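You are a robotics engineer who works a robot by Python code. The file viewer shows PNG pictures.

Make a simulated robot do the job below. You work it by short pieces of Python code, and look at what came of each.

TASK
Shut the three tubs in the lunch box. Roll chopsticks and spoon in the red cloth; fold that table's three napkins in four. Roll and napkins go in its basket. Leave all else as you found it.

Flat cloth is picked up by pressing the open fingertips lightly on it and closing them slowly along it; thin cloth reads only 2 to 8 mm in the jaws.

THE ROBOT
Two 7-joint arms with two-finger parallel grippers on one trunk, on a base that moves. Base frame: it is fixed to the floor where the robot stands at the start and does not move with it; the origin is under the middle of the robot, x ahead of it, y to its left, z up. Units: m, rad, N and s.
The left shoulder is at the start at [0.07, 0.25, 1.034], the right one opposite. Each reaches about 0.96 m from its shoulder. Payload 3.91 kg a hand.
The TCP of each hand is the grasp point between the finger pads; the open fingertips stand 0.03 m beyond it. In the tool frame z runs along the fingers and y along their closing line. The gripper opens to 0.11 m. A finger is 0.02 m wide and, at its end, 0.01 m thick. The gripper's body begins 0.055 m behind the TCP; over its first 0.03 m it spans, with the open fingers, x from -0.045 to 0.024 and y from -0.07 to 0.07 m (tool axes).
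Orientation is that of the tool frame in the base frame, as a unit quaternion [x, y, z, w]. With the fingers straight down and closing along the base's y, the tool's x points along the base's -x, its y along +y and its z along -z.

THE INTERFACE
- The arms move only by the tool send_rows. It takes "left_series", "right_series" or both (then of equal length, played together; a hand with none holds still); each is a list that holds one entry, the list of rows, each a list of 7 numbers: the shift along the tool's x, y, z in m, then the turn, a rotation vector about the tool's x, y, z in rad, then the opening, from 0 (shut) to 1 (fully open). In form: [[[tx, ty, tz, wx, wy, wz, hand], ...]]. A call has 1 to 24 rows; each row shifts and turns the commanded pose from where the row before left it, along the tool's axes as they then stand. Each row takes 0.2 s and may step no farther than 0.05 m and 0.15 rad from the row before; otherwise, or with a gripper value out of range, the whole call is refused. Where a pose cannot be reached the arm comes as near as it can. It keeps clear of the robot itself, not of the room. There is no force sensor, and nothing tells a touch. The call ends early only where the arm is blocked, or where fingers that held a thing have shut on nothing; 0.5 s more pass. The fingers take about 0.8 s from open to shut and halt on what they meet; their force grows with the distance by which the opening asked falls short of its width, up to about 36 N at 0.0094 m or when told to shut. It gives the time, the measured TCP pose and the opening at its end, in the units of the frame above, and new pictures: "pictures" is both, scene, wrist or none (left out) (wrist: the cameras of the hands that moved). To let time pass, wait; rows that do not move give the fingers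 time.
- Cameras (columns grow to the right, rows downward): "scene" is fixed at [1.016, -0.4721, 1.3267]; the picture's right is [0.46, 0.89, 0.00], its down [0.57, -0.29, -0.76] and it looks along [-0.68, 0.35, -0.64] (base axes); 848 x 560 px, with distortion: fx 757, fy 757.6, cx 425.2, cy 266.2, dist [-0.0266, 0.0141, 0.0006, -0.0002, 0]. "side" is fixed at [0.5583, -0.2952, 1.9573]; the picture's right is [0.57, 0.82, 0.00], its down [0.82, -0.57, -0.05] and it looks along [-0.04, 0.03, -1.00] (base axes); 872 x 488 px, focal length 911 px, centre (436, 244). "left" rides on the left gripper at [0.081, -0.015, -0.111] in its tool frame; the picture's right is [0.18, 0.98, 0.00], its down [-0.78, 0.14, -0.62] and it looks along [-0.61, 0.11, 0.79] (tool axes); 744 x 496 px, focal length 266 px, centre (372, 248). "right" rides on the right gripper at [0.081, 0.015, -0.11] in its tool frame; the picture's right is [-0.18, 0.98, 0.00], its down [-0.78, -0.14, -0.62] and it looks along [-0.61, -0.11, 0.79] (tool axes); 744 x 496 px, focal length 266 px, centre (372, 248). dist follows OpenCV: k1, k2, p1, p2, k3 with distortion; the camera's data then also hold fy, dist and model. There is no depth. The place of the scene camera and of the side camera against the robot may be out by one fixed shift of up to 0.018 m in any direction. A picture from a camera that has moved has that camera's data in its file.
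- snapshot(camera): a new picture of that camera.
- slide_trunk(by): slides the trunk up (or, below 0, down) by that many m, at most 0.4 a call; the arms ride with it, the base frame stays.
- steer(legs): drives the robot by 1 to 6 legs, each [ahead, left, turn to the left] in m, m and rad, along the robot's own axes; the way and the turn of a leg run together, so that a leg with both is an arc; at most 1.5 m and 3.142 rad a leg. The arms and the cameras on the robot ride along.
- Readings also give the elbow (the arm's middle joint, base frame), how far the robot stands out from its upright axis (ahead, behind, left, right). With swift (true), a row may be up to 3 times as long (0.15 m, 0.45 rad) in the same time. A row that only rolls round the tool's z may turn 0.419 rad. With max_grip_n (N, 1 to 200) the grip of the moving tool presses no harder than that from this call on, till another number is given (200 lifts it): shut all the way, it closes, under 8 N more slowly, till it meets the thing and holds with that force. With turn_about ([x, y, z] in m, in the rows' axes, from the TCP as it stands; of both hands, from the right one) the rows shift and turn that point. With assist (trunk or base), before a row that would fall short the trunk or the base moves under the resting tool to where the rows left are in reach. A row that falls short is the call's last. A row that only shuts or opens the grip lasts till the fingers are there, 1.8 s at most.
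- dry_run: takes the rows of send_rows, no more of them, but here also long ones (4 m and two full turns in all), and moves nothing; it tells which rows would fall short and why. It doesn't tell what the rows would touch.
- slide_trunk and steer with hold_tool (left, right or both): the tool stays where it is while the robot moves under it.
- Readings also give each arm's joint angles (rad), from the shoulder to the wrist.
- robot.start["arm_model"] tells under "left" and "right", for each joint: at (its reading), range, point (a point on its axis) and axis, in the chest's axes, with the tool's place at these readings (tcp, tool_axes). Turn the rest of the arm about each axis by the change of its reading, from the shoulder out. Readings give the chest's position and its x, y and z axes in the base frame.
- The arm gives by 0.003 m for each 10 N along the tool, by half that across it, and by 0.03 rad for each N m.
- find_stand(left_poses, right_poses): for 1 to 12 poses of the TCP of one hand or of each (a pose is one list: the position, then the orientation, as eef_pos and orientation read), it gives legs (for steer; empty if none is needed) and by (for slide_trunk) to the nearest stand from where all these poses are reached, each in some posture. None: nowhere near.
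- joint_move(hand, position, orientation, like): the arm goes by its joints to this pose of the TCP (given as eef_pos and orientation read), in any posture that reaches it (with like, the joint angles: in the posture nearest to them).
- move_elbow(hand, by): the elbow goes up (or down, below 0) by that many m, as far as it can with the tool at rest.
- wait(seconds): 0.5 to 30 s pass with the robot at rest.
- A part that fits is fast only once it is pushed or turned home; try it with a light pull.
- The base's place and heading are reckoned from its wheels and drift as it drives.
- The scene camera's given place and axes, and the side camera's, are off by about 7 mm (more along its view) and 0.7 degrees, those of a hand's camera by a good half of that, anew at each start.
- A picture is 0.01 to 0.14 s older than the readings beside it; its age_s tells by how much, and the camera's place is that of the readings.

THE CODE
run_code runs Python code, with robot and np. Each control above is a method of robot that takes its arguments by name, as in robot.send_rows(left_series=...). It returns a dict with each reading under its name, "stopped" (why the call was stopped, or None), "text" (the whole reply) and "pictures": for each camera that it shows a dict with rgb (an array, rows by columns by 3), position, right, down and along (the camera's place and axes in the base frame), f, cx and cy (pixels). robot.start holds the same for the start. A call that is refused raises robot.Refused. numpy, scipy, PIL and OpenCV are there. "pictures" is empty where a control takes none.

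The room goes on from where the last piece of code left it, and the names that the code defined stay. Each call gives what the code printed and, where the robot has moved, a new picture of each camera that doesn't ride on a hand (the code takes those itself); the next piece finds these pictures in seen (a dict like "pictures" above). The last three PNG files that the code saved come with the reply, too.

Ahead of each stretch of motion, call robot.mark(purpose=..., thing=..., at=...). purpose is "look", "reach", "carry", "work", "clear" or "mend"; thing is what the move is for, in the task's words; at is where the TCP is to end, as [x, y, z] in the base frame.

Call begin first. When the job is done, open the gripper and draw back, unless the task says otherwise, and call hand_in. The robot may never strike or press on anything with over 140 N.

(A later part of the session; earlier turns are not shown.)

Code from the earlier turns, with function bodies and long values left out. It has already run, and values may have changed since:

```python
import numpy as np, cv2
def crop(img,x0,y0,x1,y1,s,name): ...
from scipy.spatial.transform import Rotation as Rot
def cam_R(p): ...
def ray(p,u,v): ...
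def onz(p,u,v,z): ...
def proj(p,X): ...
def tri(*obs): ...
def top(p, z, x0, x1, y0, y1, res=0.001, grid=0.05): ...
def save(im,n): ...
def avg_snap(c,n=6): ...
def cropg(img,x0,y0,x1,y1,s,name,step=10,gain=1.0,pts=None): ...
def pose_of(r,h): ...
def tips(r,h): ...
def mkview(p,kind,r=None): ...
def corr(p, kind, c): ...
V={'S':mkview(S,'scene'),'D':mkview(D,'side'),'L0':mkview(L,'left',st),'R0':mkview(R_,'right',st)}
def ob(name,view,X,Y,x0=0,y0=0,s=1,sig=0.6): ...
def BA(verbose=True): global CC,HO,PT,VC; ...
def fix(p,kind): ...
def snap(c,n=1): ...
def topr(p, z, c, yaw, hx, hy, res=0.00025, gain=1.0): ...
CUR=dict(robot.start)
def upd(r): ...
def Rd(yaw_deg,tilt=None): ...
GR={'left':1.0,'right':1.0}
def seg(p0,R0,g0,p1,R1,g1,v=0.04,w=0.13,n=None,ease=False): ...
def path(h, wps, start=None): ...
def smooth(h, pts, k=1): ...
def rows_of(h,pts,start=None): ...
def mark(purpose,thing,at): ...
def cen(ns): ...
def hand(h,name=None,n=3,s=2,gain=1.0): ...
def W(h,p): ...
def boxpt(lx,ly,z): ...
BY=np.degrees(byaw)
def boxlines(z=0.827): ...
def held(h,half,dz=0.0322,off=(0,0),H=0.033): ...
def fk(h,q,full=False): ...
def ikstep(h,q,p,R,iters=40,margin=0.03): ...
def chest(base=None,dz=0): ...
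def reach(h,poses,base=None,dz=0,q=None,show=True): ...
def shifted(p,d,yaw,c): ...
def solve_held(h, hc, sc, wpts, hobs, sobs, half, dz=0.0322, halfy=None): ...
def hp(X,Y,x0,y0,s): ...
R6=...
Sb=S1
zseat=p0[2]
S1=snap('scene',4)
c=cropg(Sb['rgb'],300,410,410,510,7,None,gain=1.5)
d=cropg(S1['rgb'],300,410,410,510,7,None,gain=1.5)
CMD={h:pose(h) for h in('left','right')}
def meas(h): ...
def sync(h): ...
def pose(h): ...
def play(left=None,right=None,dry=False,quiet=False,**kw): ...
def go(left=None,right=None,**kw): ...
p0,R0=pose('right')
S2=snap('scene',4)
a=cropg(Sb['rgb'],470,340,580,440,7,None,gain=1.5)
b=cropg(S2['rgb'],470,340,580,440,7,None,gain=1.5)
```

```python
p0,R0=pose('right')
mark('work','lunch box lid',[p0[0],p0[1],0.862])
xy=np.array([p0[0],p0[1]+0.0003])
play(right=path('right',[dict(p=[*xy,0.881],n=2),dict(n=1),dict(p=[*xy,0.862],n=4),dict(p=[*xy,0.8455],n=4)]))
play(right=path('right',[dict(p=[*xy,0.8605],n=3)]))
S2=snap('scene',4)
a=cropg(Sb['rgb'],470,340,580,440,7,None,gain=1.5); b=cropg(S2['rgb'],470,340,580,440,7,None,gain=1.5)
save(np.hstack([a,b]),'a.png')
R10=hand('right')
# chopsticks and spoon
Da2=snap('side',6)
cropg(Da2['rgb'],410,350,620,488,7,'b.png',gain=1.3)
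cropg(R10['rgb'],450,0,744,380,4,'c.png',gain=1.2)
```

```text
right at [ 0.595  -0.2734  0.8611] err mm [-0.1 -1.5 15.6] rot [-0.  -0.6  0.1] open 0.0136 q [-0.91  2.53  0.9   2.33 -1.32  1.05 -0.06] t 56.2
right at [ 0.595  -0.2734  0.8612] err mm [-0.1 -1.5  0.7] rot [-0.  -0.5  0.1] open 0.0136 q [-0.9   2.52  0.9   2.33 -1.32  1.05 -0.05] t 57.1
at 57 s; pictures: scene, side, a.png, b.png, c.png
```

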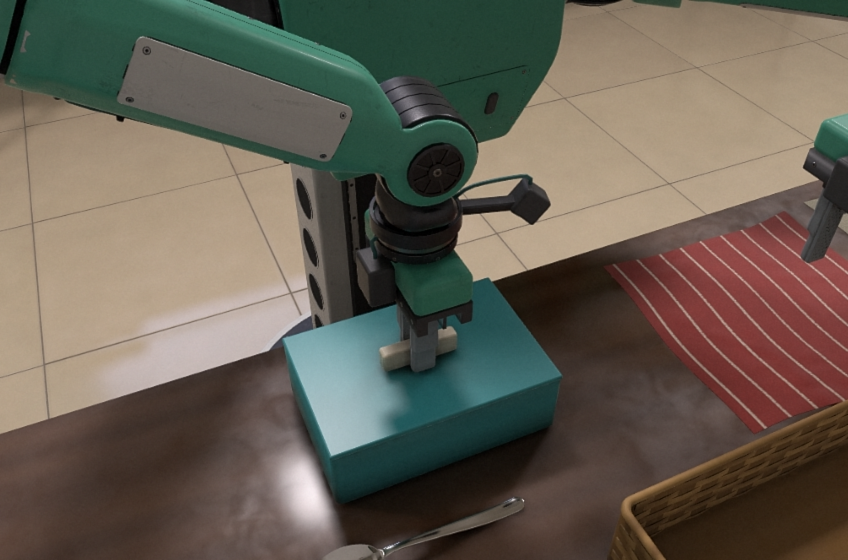

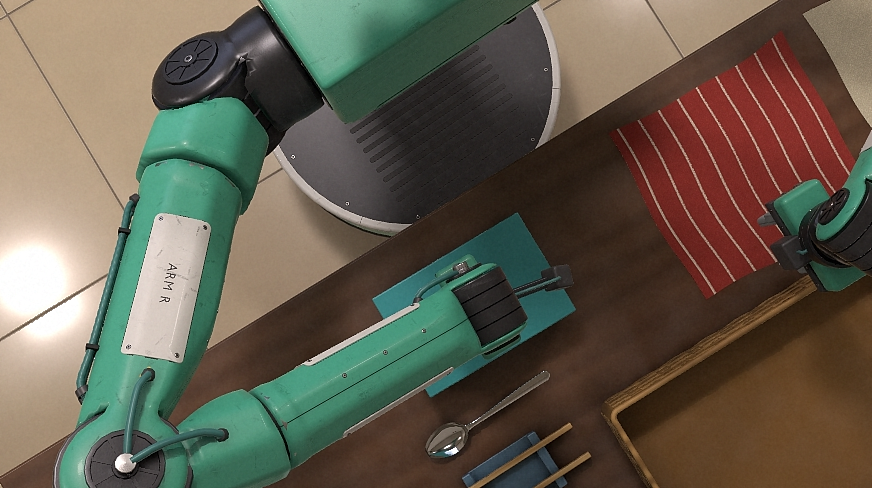

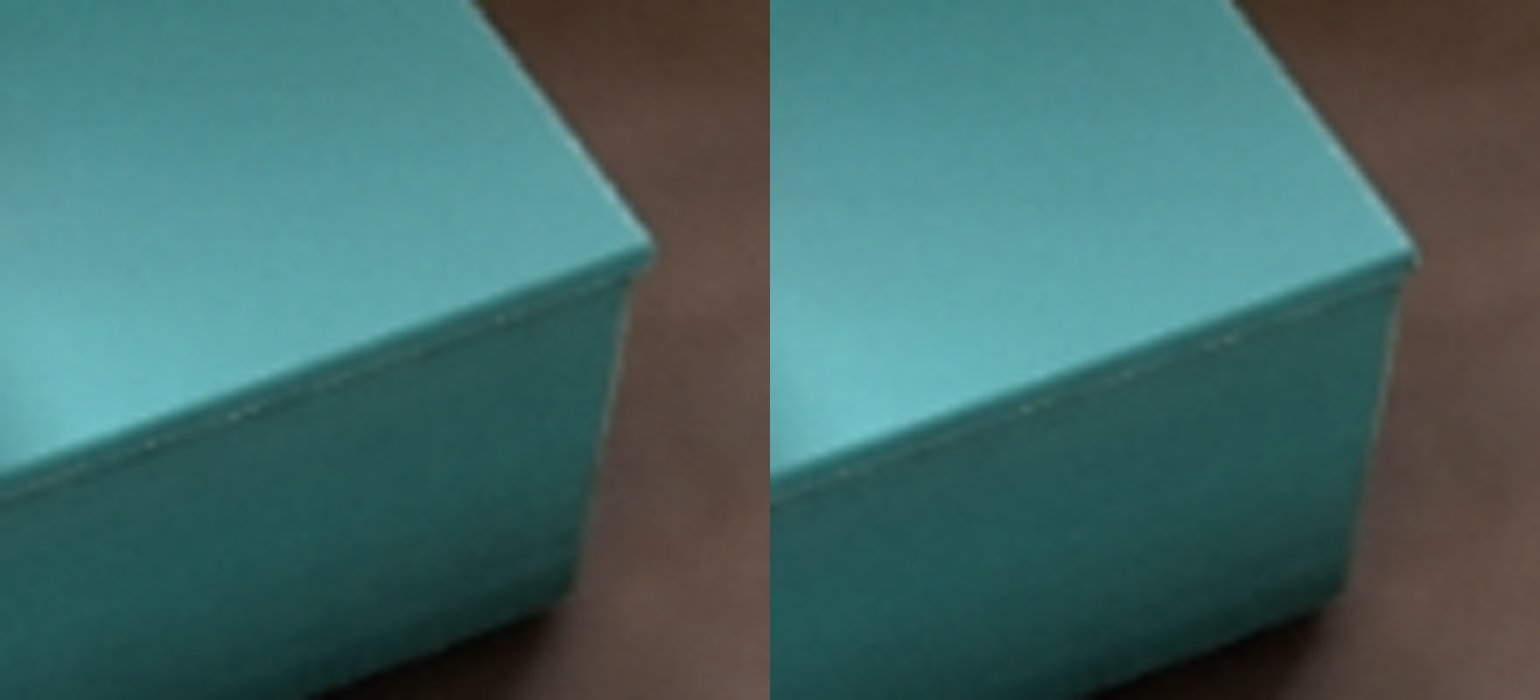

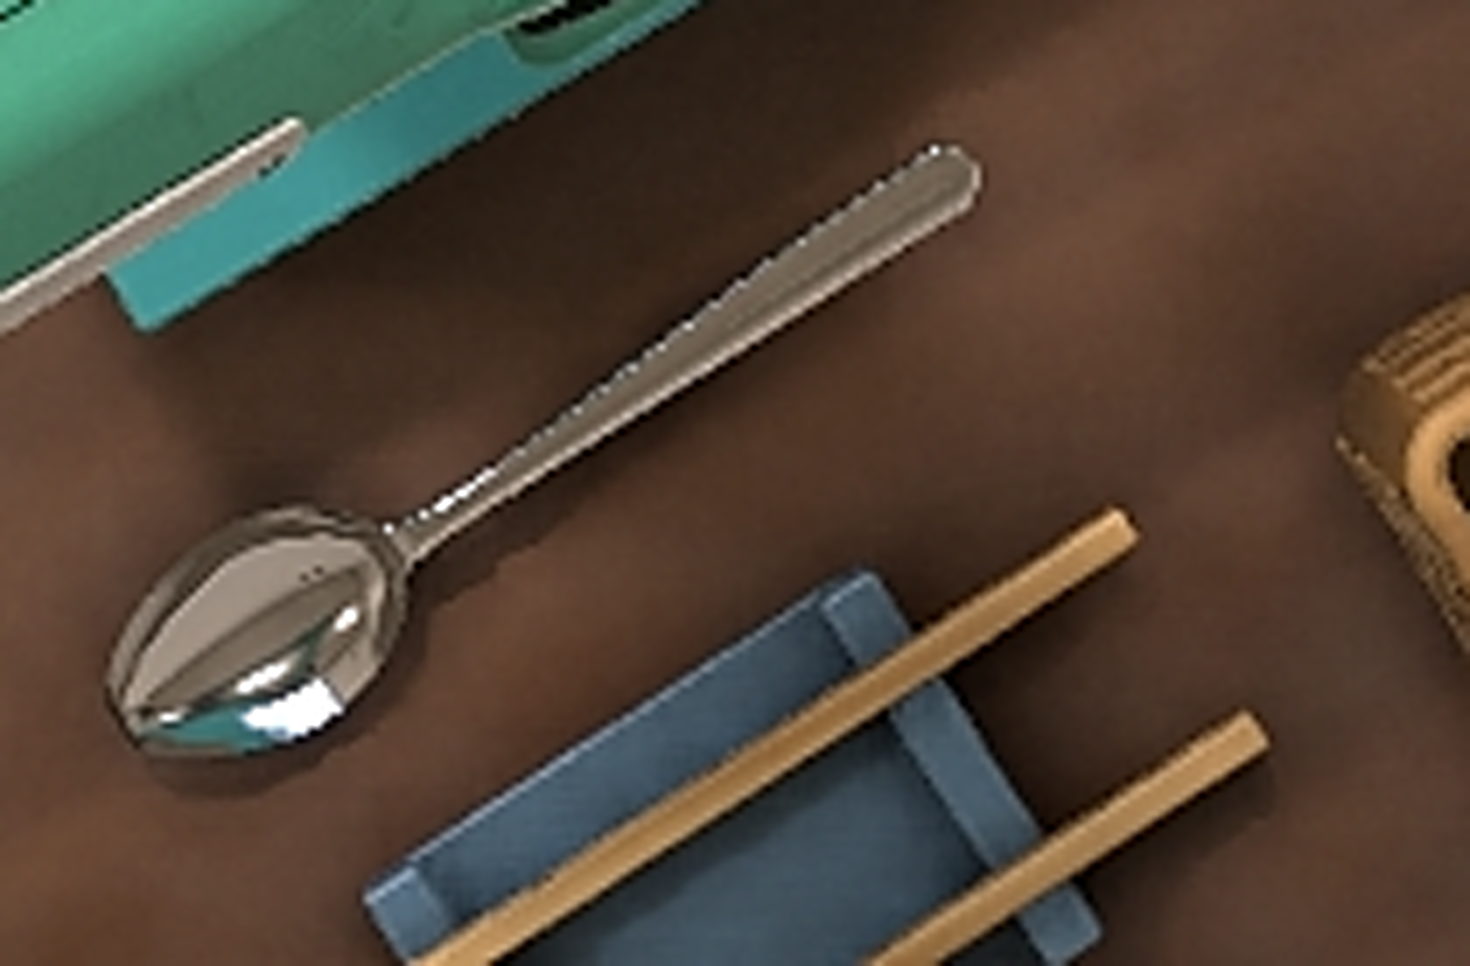

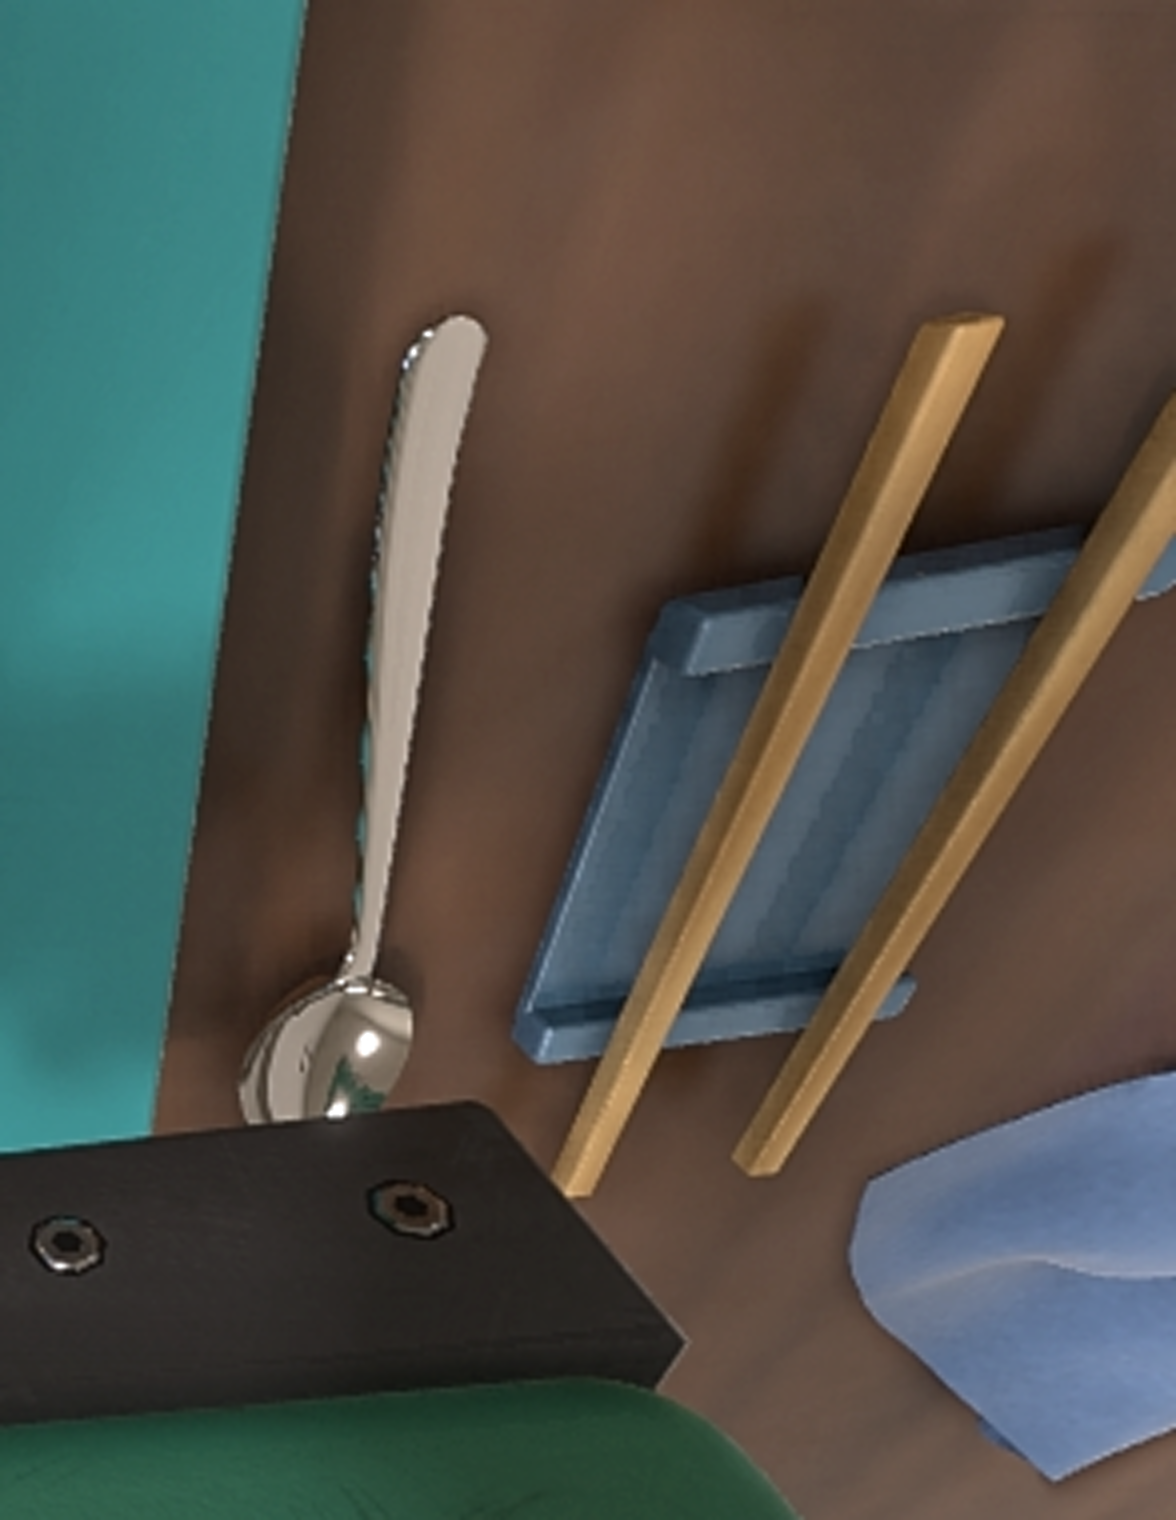

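```python
R10s=shifted(R10,np.array([-0.001,-0.002,0.001]),0,np.zeros(3)); R6s=shifted(R6,np.array([-0.001,-0.003,0.001]),0,np.zeros(3))
print('spoon end',tri((Da2,*hp(968,165,410,350,7)),(R10s,*hp(466,318,450,0,4)),(S2,523.5,502.5)))
print('spoon neck',tri((Da2,*hp(405,548,410,350,7)),(R10s,*hp(358,975,450,0,4))))
print('spoon tip',tri((Da2,*hp(122,728,410,350,7)),(R6s,1215/2.4,676/2.4)))
print('ch1',tri((Da2,*hp(1128,522,410,350,7)),(R10s,*hp(982,320,450,0,4))))
print('ch2',tri((Da2,*hp(1258,727,410,350,7)),(R6s,1657/2.4,256/2.4)))
print('rest ridge',tri((Da2,*hp(870,570,410,350,7)),(R10s,*hp(708,612,450,0,4))), tri((Da2,*hp(368,897,410,350,7)),(R10s,*hp(538,1062,450,0,4))))
for z in(0.785,0.79):
    print(z,onz(R10s,*hp(580,1194,450,0,4),z),onz(R10s,*hp(765,1175,450,0,4),z),onz(Da2,*hp(450,955,410,350,7),z),onz(Da2,*hp(900,955,410,350,7),z))
print('basket corner',tri((S2,408+875/4,200+1215/4),(Da2,613,411)), onz(Da2,603,413,0.764))
c,Rc=chest()
for P_ in ([0.62,-0.6,0.96],[0.82,-0.36,0.87]):
    q,e=ikstep('right',[1.6,1.0,-1.5,2.1,-1.6,1.6,-1.0],Rc.T@(np.array(P_)-c),Rc.T@Rd(-93)); print(q,e,Rc@fk('right',q,True)[2][3]+c)
print(CUR['right_joint angles'])
```

```text
spoon end (array([ 0.7263, -0.2422,  0.7656]), [0.0015, 0.0012, 0.0005])
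spoon neck (array([ 0.7224, -0.3678,  0.7789]), [0.0002, 0.0002])
spoon tip (array([ 0.7181, -0.4298,  0.7763]), [0.0022, 0.0022])
ch1 (array([ 0.7921, -0.2558,  0.7833]), [0.0005, 0.0005])
ch2 (array([ 0.8356, -0.2575,  0.7836]), [0.0003, 0.0003])
rest ridge (array([ 0.7747, -0.2993,  0.7742]), [0.0008, 0.0008]) (array([ 0.7712, -0.4092,  0.7756]), [0.0003, 0.0003])
0.785 [ 0.7857 -0.4506  0.785 ] [ 0.8299 -0.4538  0.785 ] [ 0.7862 -0.4021  0.785 ] [ 0.8321 -0.3347  0.785 ]
0.79 [ 0.7809 -0.4436  0.79  ] [ 0.8238 -0.4467  0.79  ] [ 0.7852 -0.4017  0.79  ] [ 0.8309 -0.3346  0.79  ]
basket corner (array([ 0.7969, -0.2062,  0.8365]), [0.0008, 0.0008]) [ 0.8068 -0.2129  0.764 ]
[ 1.7294  1.5045 -1.4069  2.0375 -1.4105  1.8514 -0.9647] 7.24682944669539e-06 [ 0.3079 -0.7697  1.0445]
[ 1.5821  0.7528 -1.5181  1.6341 -1.5577  1.6291 -0.6397] 1.595760358101403e-05 [ 0.5689 -0.6316  1.0381]
[-0.897, 2.525, 0.901, 2.332, -1.316, 1.049, -0.054]
at 57 s; pictures: none, as the robot has not moved
```

```python
c,Rc=chest()
q0,_=ikstep('right',CUR['right_joint angles'],Rc.T@(np.array([0.595,-0.30,0.94])-c),Rc.T@Rd(-93))
for P_ in ([0.64,-0.58,0.96],[0.75,-0.55,0.96],[0.81,-0.355,0.93]):
    q1,e=ikstep('right',[1.6,1.0,-1.5,2.1,-1.6,1.6,-1.0],Rc.T@(np.array(P_)-c),Rc.T@Rd(-93)); print(P_,q1)
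    for t in np.linspace(0,1,7):
        p,R,pts,_=fk('right',q0+(q1-q0)*t,True); print('  ',(Rc@p+c).round(3),(Rc@R)[:,2].round(2),(Rc@pts[3]+c).round(2))
```

```text
[0.64, -0.58, 0.96] [ 1.7288  1.4338 -1.4163  2.0163 -1.4117  1.8397 -0.9156]
   [ 0.595 -0.3    0.94 ] [ 0. -0. -1.] [ 0.48 -0.63  1.25]
   [ 0.622 -0.434  0.991] [ 0.12 -0.12 -0.99] [ 0.36 -0.68  1.27]
   [ 0.604 -0.543  1.016] [ 0.15 -0.13 -0.98] [ 0.27 -0.72  1.23]
   [ 0.581 -0.606  1.001] [ 0.14 -0.04 -0.99] [ 0.22 -0.75  1.16]
   [ 0.583 -0.622  0.969] [ 0.11  0.06 -0.99] [ 0.22 -0.77  1.08]
   [ 0.608 -0.604  0.95 ] [ 0.05  0.09 -0.99] [ 0.27 -0.77  1.04]
   [ 0.64 -0.58  0.96] [ 0.  0. -1.] [ 0.34 -0.77  1.05]
[0.75, -0.55, 0.96] [ 1.7142  1.1595 -1.4525  1.7296 -1.471   1.8065 -0.9362]
   [ 0.595 -0.3    0.94 ] [ 0. -0. -1.] [ 0.48 -0.63  1.25]
   [ 0.639 -0.446  0.996] [ 0.14 -0.08 -0.99] [ 0.36 -0.69  1.26]
   [ 0.631 -0.567  1.013] [ 0.19 -0.04 -0.98] [ 0.27 -0.74  1.2 ]
   [ 0.624 -0.63   0.982] [ 0.18  0.08 -0.98] [ 0.24 -0.76  1.11]
   [ 0.651 -0.63   0.94 ] [ 0.13  0.19 -0.97] [ 0.28 -0.77  1.04]
   [ 0.701 -0.59   0.928] [ 0.05  0.18 -0.98] [ 0.36 -0.76  1.02]
   [ 0.75 -0.55  0.96] [ 0. -0. -1.] [ 0.44 -0.73  1.06]
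[0.81, -0.355, 0.93] [ 1.6668  0.7489 -1.4832  1.6478 -1.4871  1.7161 -0.6135]
   [ 0.595 -0.3    0.94 ] [ 0. -0. -1.] [ 0.48 -0.63  1.25]
   [ 0.643 -0.453  0.99 ] [ 0.14 -0.01 -0.99] [ 0.35 -0.71  1.23]
   [ 0.643 -0.566  0.983] [ 0.2   0.11 -0.97] [ 0.28 -0.76  1.15]
   [ 0.659 -0.593  0.928] [ 0.18  0.28 -0.94] [ 0.28 -0.77  1.04]
   [ 0.71  -0.535  0.884] [ 0.09  0.4  -0.91] [ 0.36 -0.75  0.97]
   [ 0.767 -0.436  0.886] [-0.02  0.31 -0.95] [ 0.48 -0.71  0.98]
   [ 0.81  -0.355  0.93 ] [ 0. -0. -1.] [ 0.57 -0.63  1.06]
at 57 s; pictures: none, as the robot has not moved
```

```python
mark('clear','lunch box lid',[0.66,-0.58,0.96])
p0,R0=pose('right')
go(right=path('right',[dict(g=0.034,n=1),dict(n=1),dict(p=p0+[0,0,0.035],n=1),dict(p=[0.597,-0.30,0.94],n=2,g=0.06)]))
P_=np.array([0.66,-0.58,0.96]); q1,e=ikstep('right',[1.6,1.0,-1.5,2.1,-1.6,1.6,-1.0],Rc.T@(P_-c),Rc.T@Rd(-92))
def quat(R): return [float(a) for a in Rot.from_matrix(R).as_quat()]
r=upd(robot.joint_move(hand='right',position=[float(a) for a in P_],orientation=quat(Rd(-92)),like=[float(a) for a in q1])); print(r['stopped'],CUR['right_joint angles'],meas('right')[0]); CMD['right']=(P_,Rd(-92))
HO['left']=HO['left']+np.array([0.002,0.0015,0.0015]); HO['right']=HO['right']+np.array([-0.0005,-0.002,0.0005]); print(HO)
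gs=W('left',[0.7232,-0.342,0.85])
mark('reach','spoon',[0.7232,-0.342,0.796])
go(left=smooth('left',path('left',[dict(p=[gs[0]+0.004,gs[1]+0.04,0.915],R=Rd(-92),g=0.036),dict(p=gs,v=0.03)])))
L5=hand('left'); R11=hand('right')
cropg(L5['rgb'],0,0,744,380,2.4,'a.png',gain=1.3,pts=proj(L5,[[0.7263,-0.2422,0.7656],[0.7224,-0.3678,0.7789],[0.7921,-0.2558,0.7833],[0.8356,-0.2575,0.7836]])-.5)
cropg(R11['rgb'],0,0,744,380,2.4,'b.png',gain=1.2)
```

```text
right at [ 0.5966 -0.302   0.9392] err mm [-0.4 -2.  -0.8] rot [0.  0.  0.2] open 0.0596 q [-0.76  2.39  0.98  2.3  -1.12  1.23 -0.22] t 58.8
None [1.47, 1.382, -1.136, 1.974, -1.452, 1.88, -0.932] [ 0.6603 -0.5813  0.9595]
{'left': array([0.0022, 0.    , 0.0006]), 'right': array([-0.0005, -0.0003,  0.0015])}
left at [ 0.7216 -0.3416  0.8497] err mm [0.6 0.4 0.3] rot [-0.  -0.2  0.1] open 0.0364 q [ 1.53 -0.2  -1.5   1.25  1.5  -1.63 -0.15] t 68.9
at 69 s; pictures: scene, side, a.png, b.png
```

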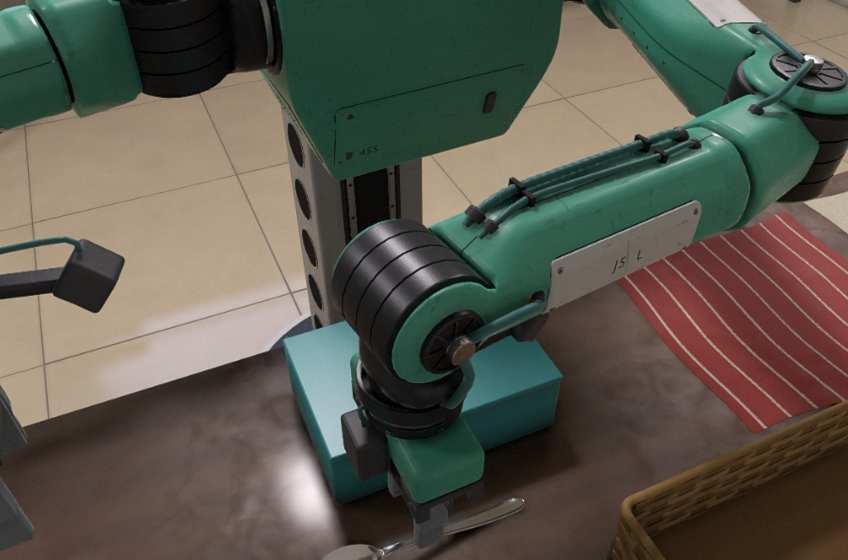

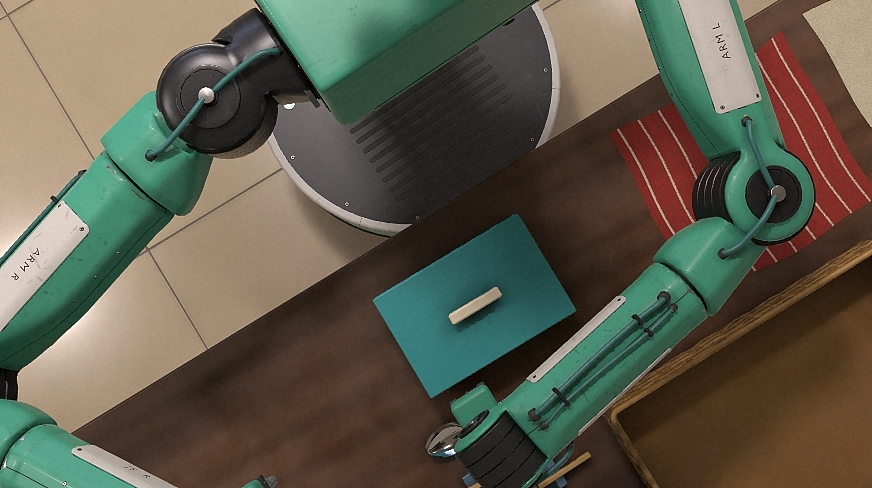

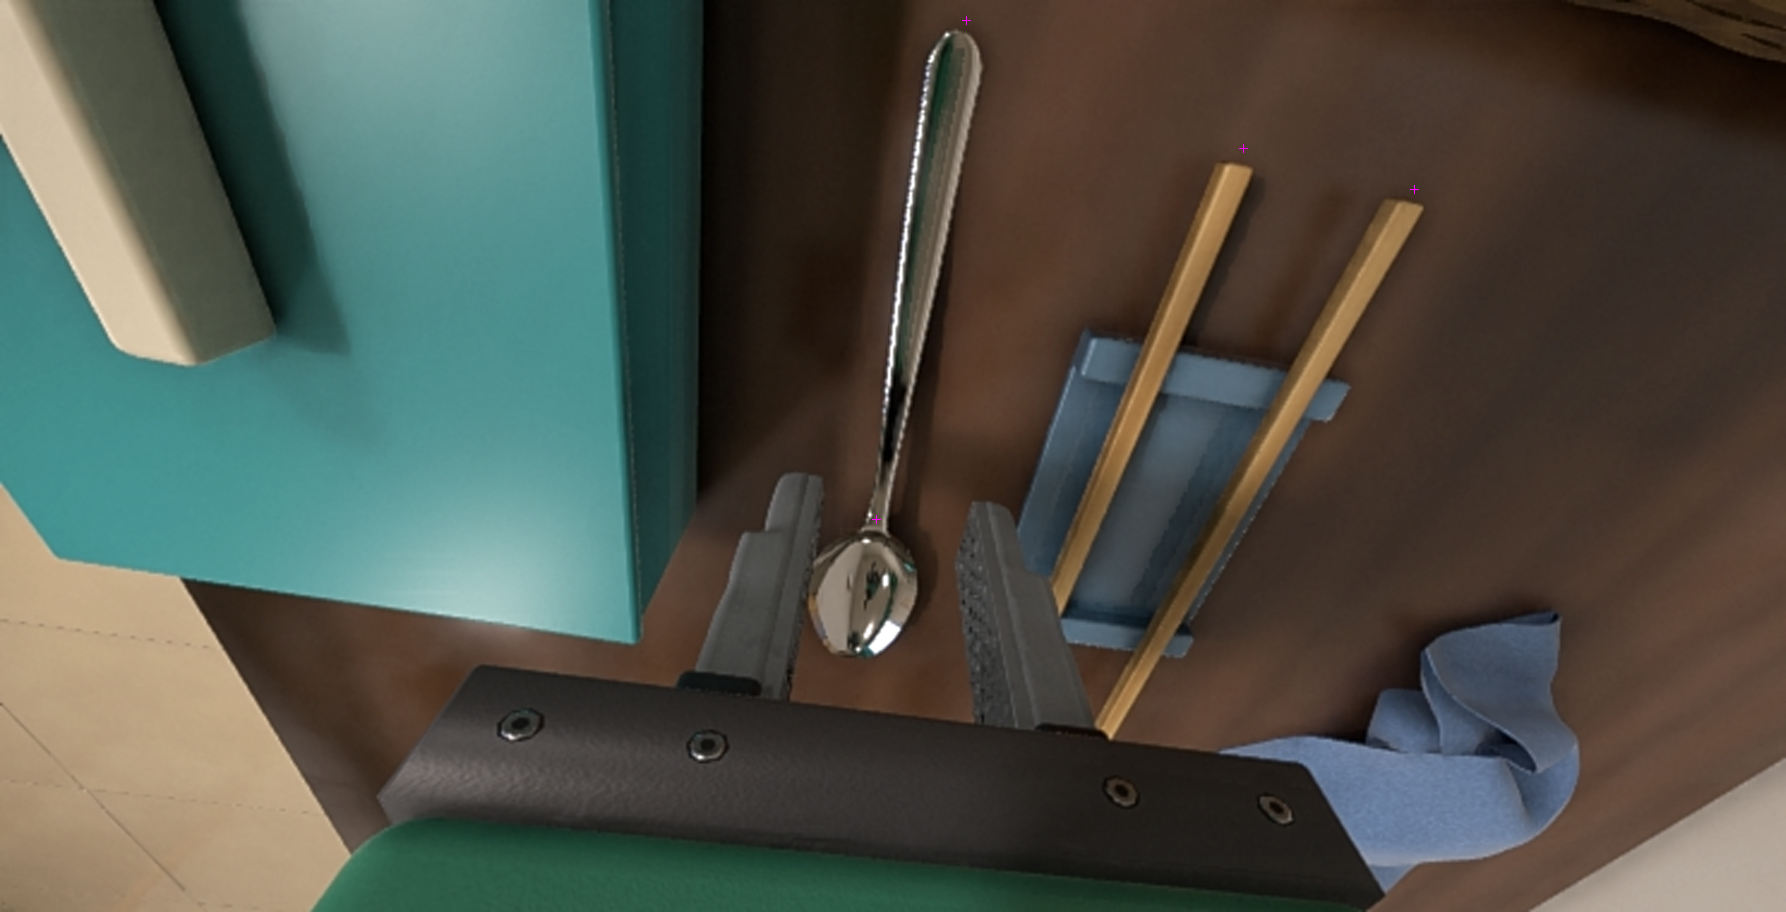

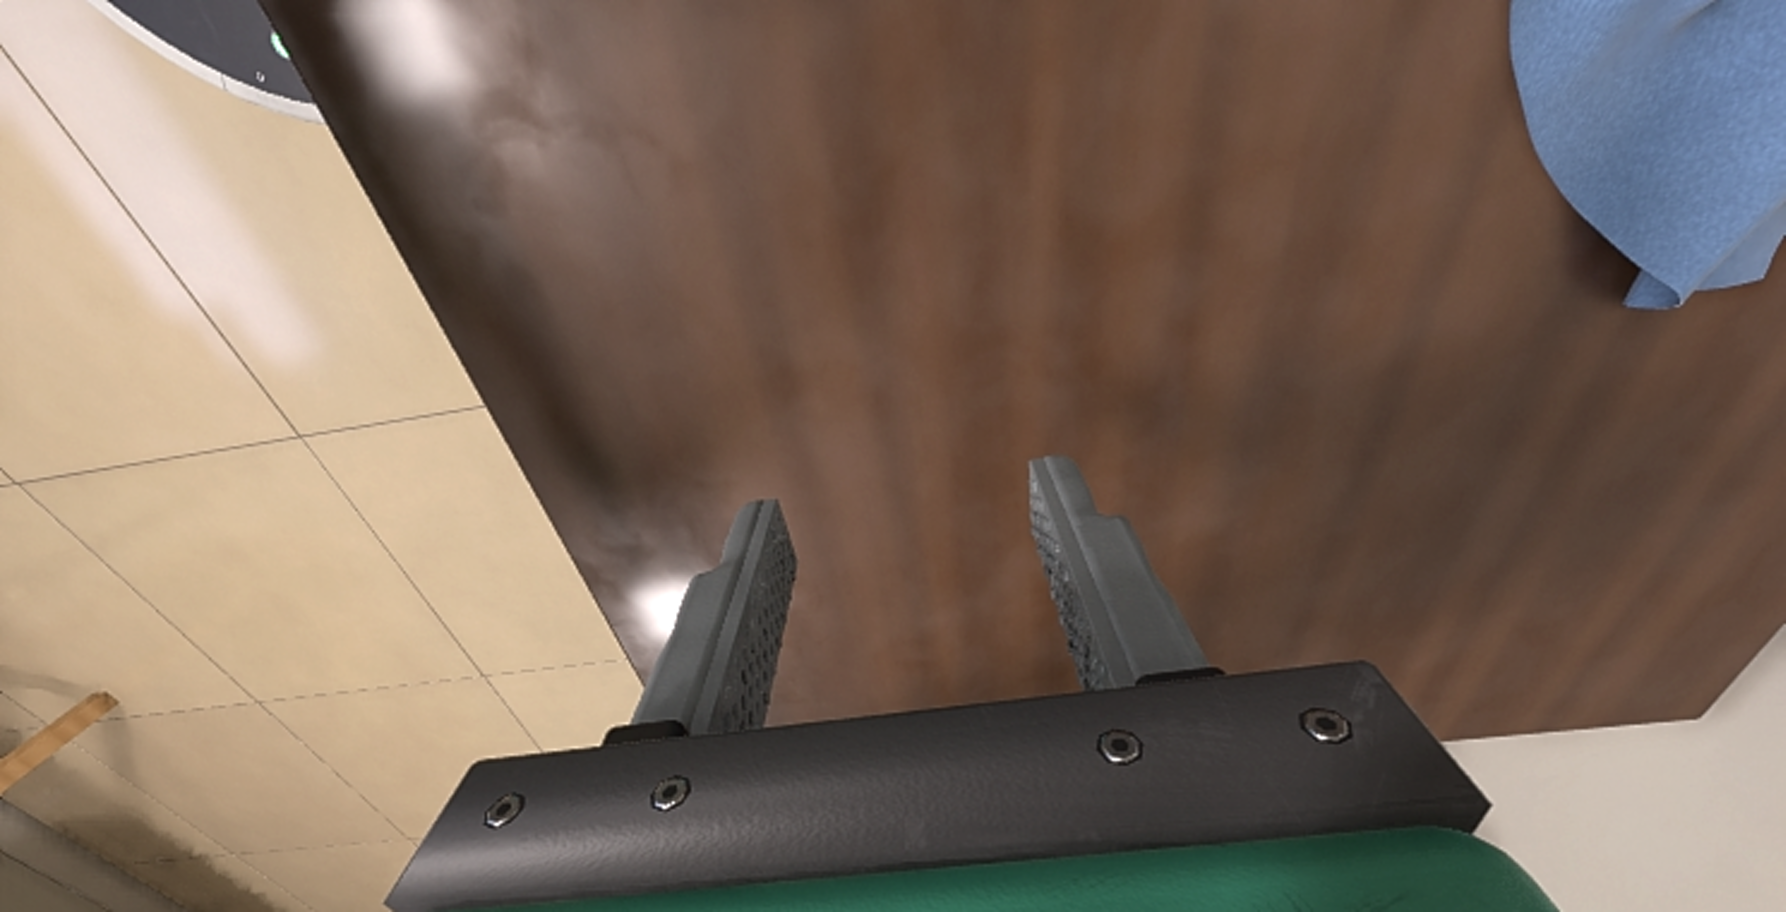

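```python
a=onz(L5,958/2.4,33/2.4,0.7656); b=onz(L5,876/2.4,527/2.4,0.7789); print(a,b)
gx=b[0]+(a[0]-b[0])*0.22; gy=b[1]+0.028
g=W('left',[gx,gy,0.7975]); print(g)
go(left=path('left',[dict(p=g+[0,0,0.014],R=Rd(-92),g=0.03,n=2),dict(p=g,g=0.028,n=2)]))
go(left=path('left',[dict(g=0.0,n=1)]),max_grip_n=20)
sp_g=pose('left')[0]
L6=hand('left'); cropg(L6['rgb'],200,0,600,330,3,'a.png',gain=1.3)
save(top(fix(V['L0']['p'],'left'),0.764,0.48,0.84,-0.06,0.34,0.0004,0.02),'b.png')
```

```text
[ 0.7249 -0.2446  0.7656] [ 0.7225 -0.3705  0.7789]
[ 0.7208 -0.3426  0.7969]
left at [ 0.722  -0.3425  0.7973] err mm [1.2 0.1 0.4] rot [ 0.2 -0.   0.1] open 0.0272 q [ 1.46 -0.21 -1.56  1.23  1.46 -1.56 -0.16] t 70.2
left at [ 0.7219 -0.3428  0.7977] err mm [ 1.1 -0.2  0.8] rot [ 0.2 -0.1  0.2] open 0.006 q [ 1.46 -0.21 -1.56  1.23  1.46 -1.57 -0.16] t 72.4
at 72 s; pictures: scene, side, a.png, b.png
```

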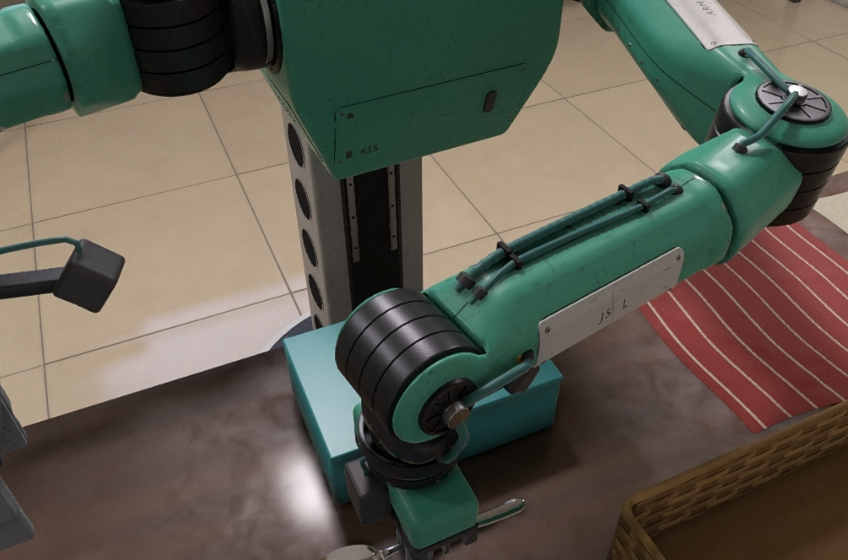

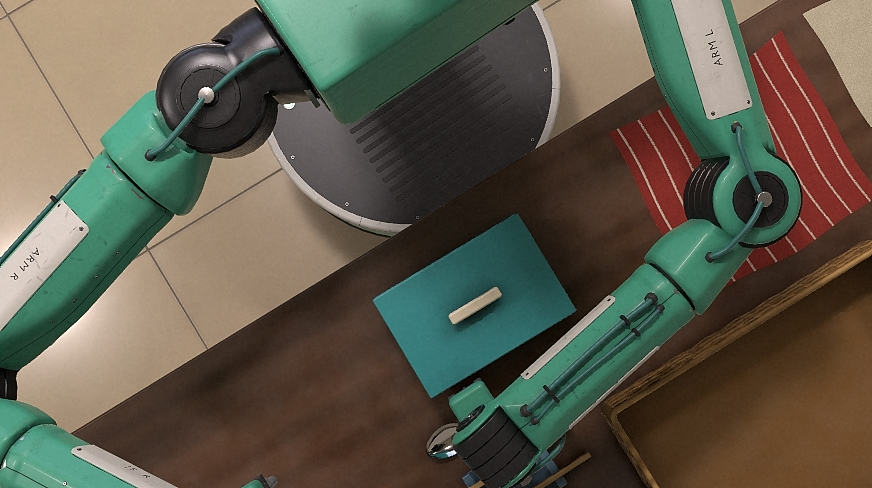

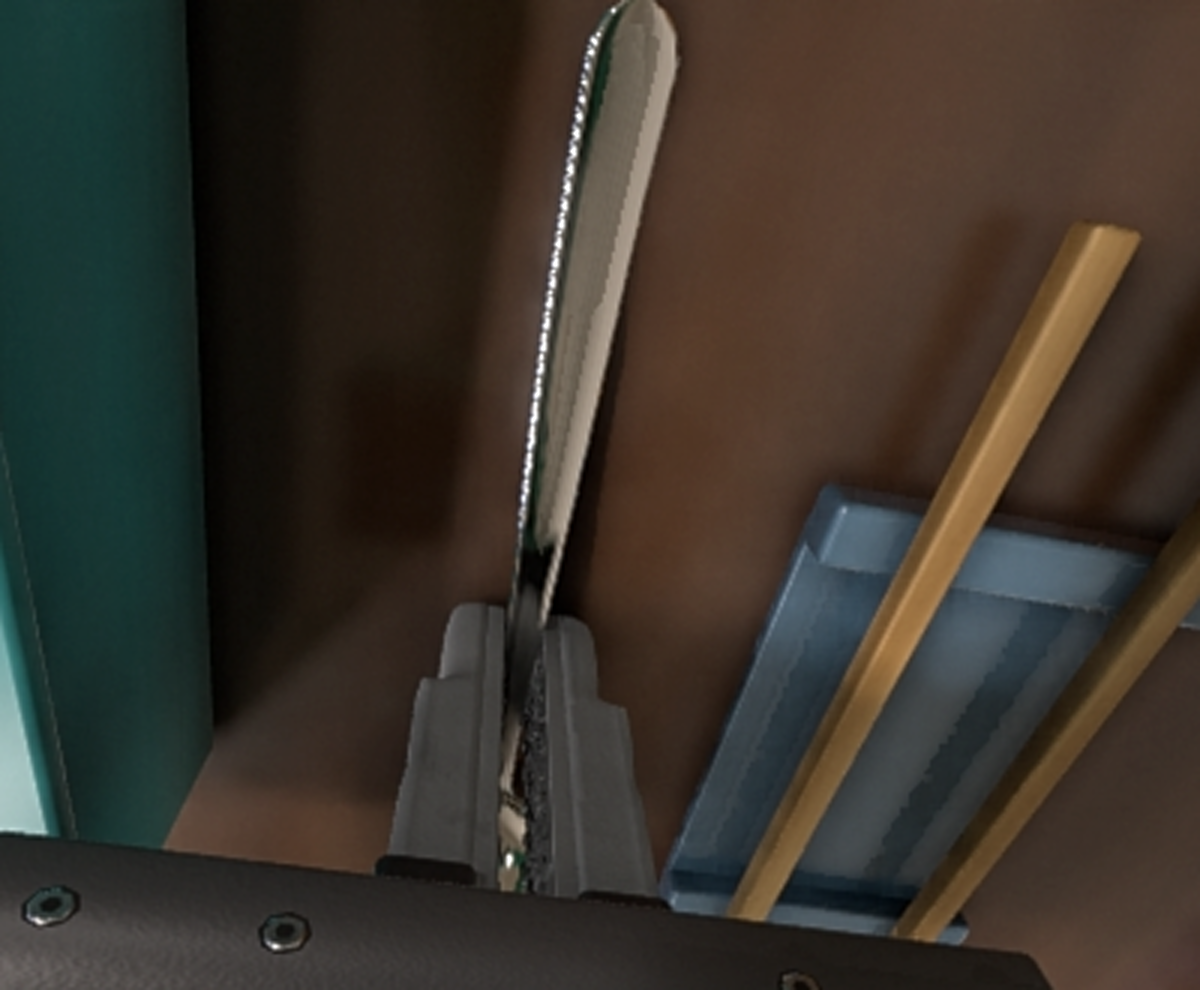

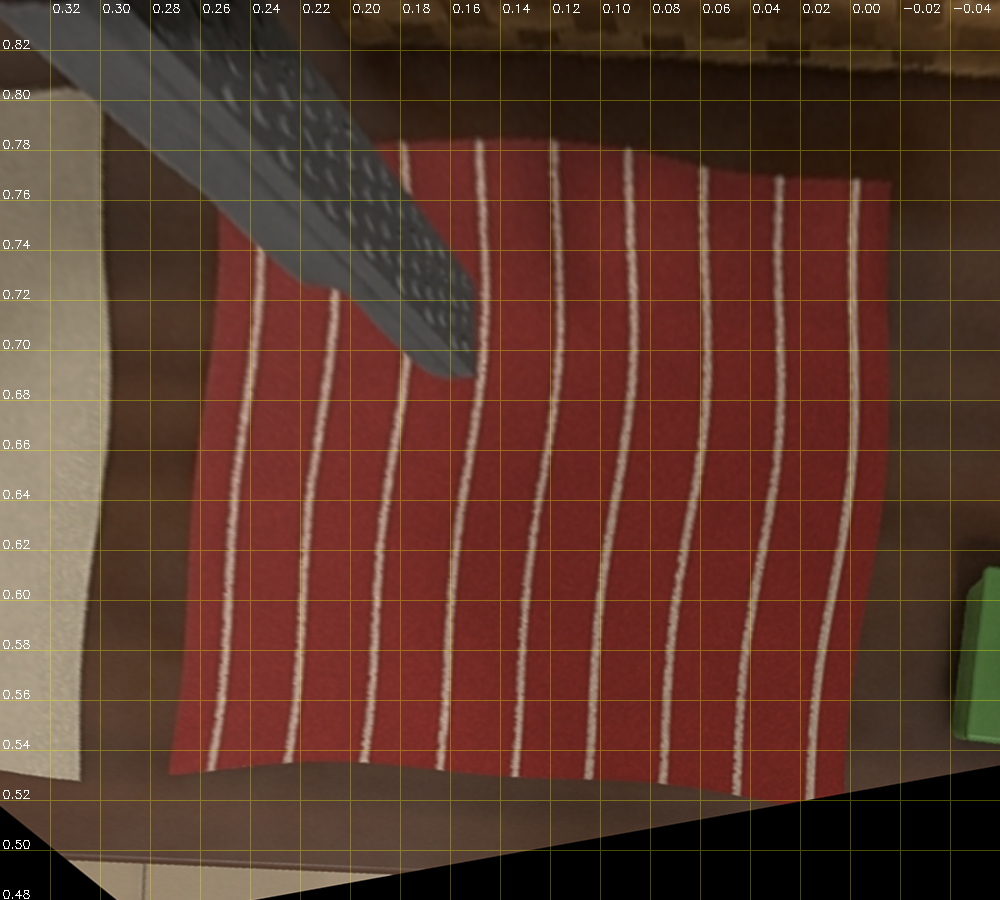

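```python
p0=pose('left')[0]
t=W('left',[0.599,0.124,0]); t[2]=p0[2]+0.002
pl=smooth('left',path('left',[dict(p=p0+[0,0,0.015],n=1),dict(p=p0+[0,0.02,0.075],v=0.035),dict(p=[0.70,-0.04,p0[2]+0.075]),dict(p=t+[0.005,-0.01,0.05],R=Rd(-93)),dict(p=t+[0,0,0.012],v=0.022),dict(p=t,v=0.006)]))
gc=W('right',[0.811,-0.355,0.862])
pr=smooth('right',path('right',[dict(p=gc+[-0.01,-0.02,0.06],R=Rd(-91.8),g=0.07),dict(p=gc,v=0.025)]))
pr=[(*pose('right'),GR['right']*.11)]*(len(pl)-len(pr))+pr
mark('carry','spoon',t)
go(left=pl,right=pr)
L7=hand('left'); R12=hand('right')
cropg(L7['rgb'],0,0,744,380,2,'a.png',gain=1.2)
cropg(R12['rgb'],0,0,744,380,2.4,'b.png',gain=1.2,pts=proj(R12,[[0.7921,-0.2558,0.7833],[0.8356,-0.2575,0.7836],[0.7857,-0.4506,0.785],[0.8299,-0.4538,0.785]])-.5)
```

```text
left at [0.5981 0.1237 0.7987] err mm [ 1.3 -0.3 -0.2] rot [-0.  -0.3  0.1] open 0.006 q [ 1.36  1.09 -1.5   2.36  1.42 -1.56 -0.35] t 77.5
right at [ 0.8116 -0.3549  0.8611] err mm [ 0.1 -0.2  0.6] rot [0.1 0.1 0. ] open 0.0704 q [ 1.44  0.75 -1.34  1.68 -1.65  1.72 -0.63] t 77.5
at 78 s; pictures: scene, side, a.png, b.png
```

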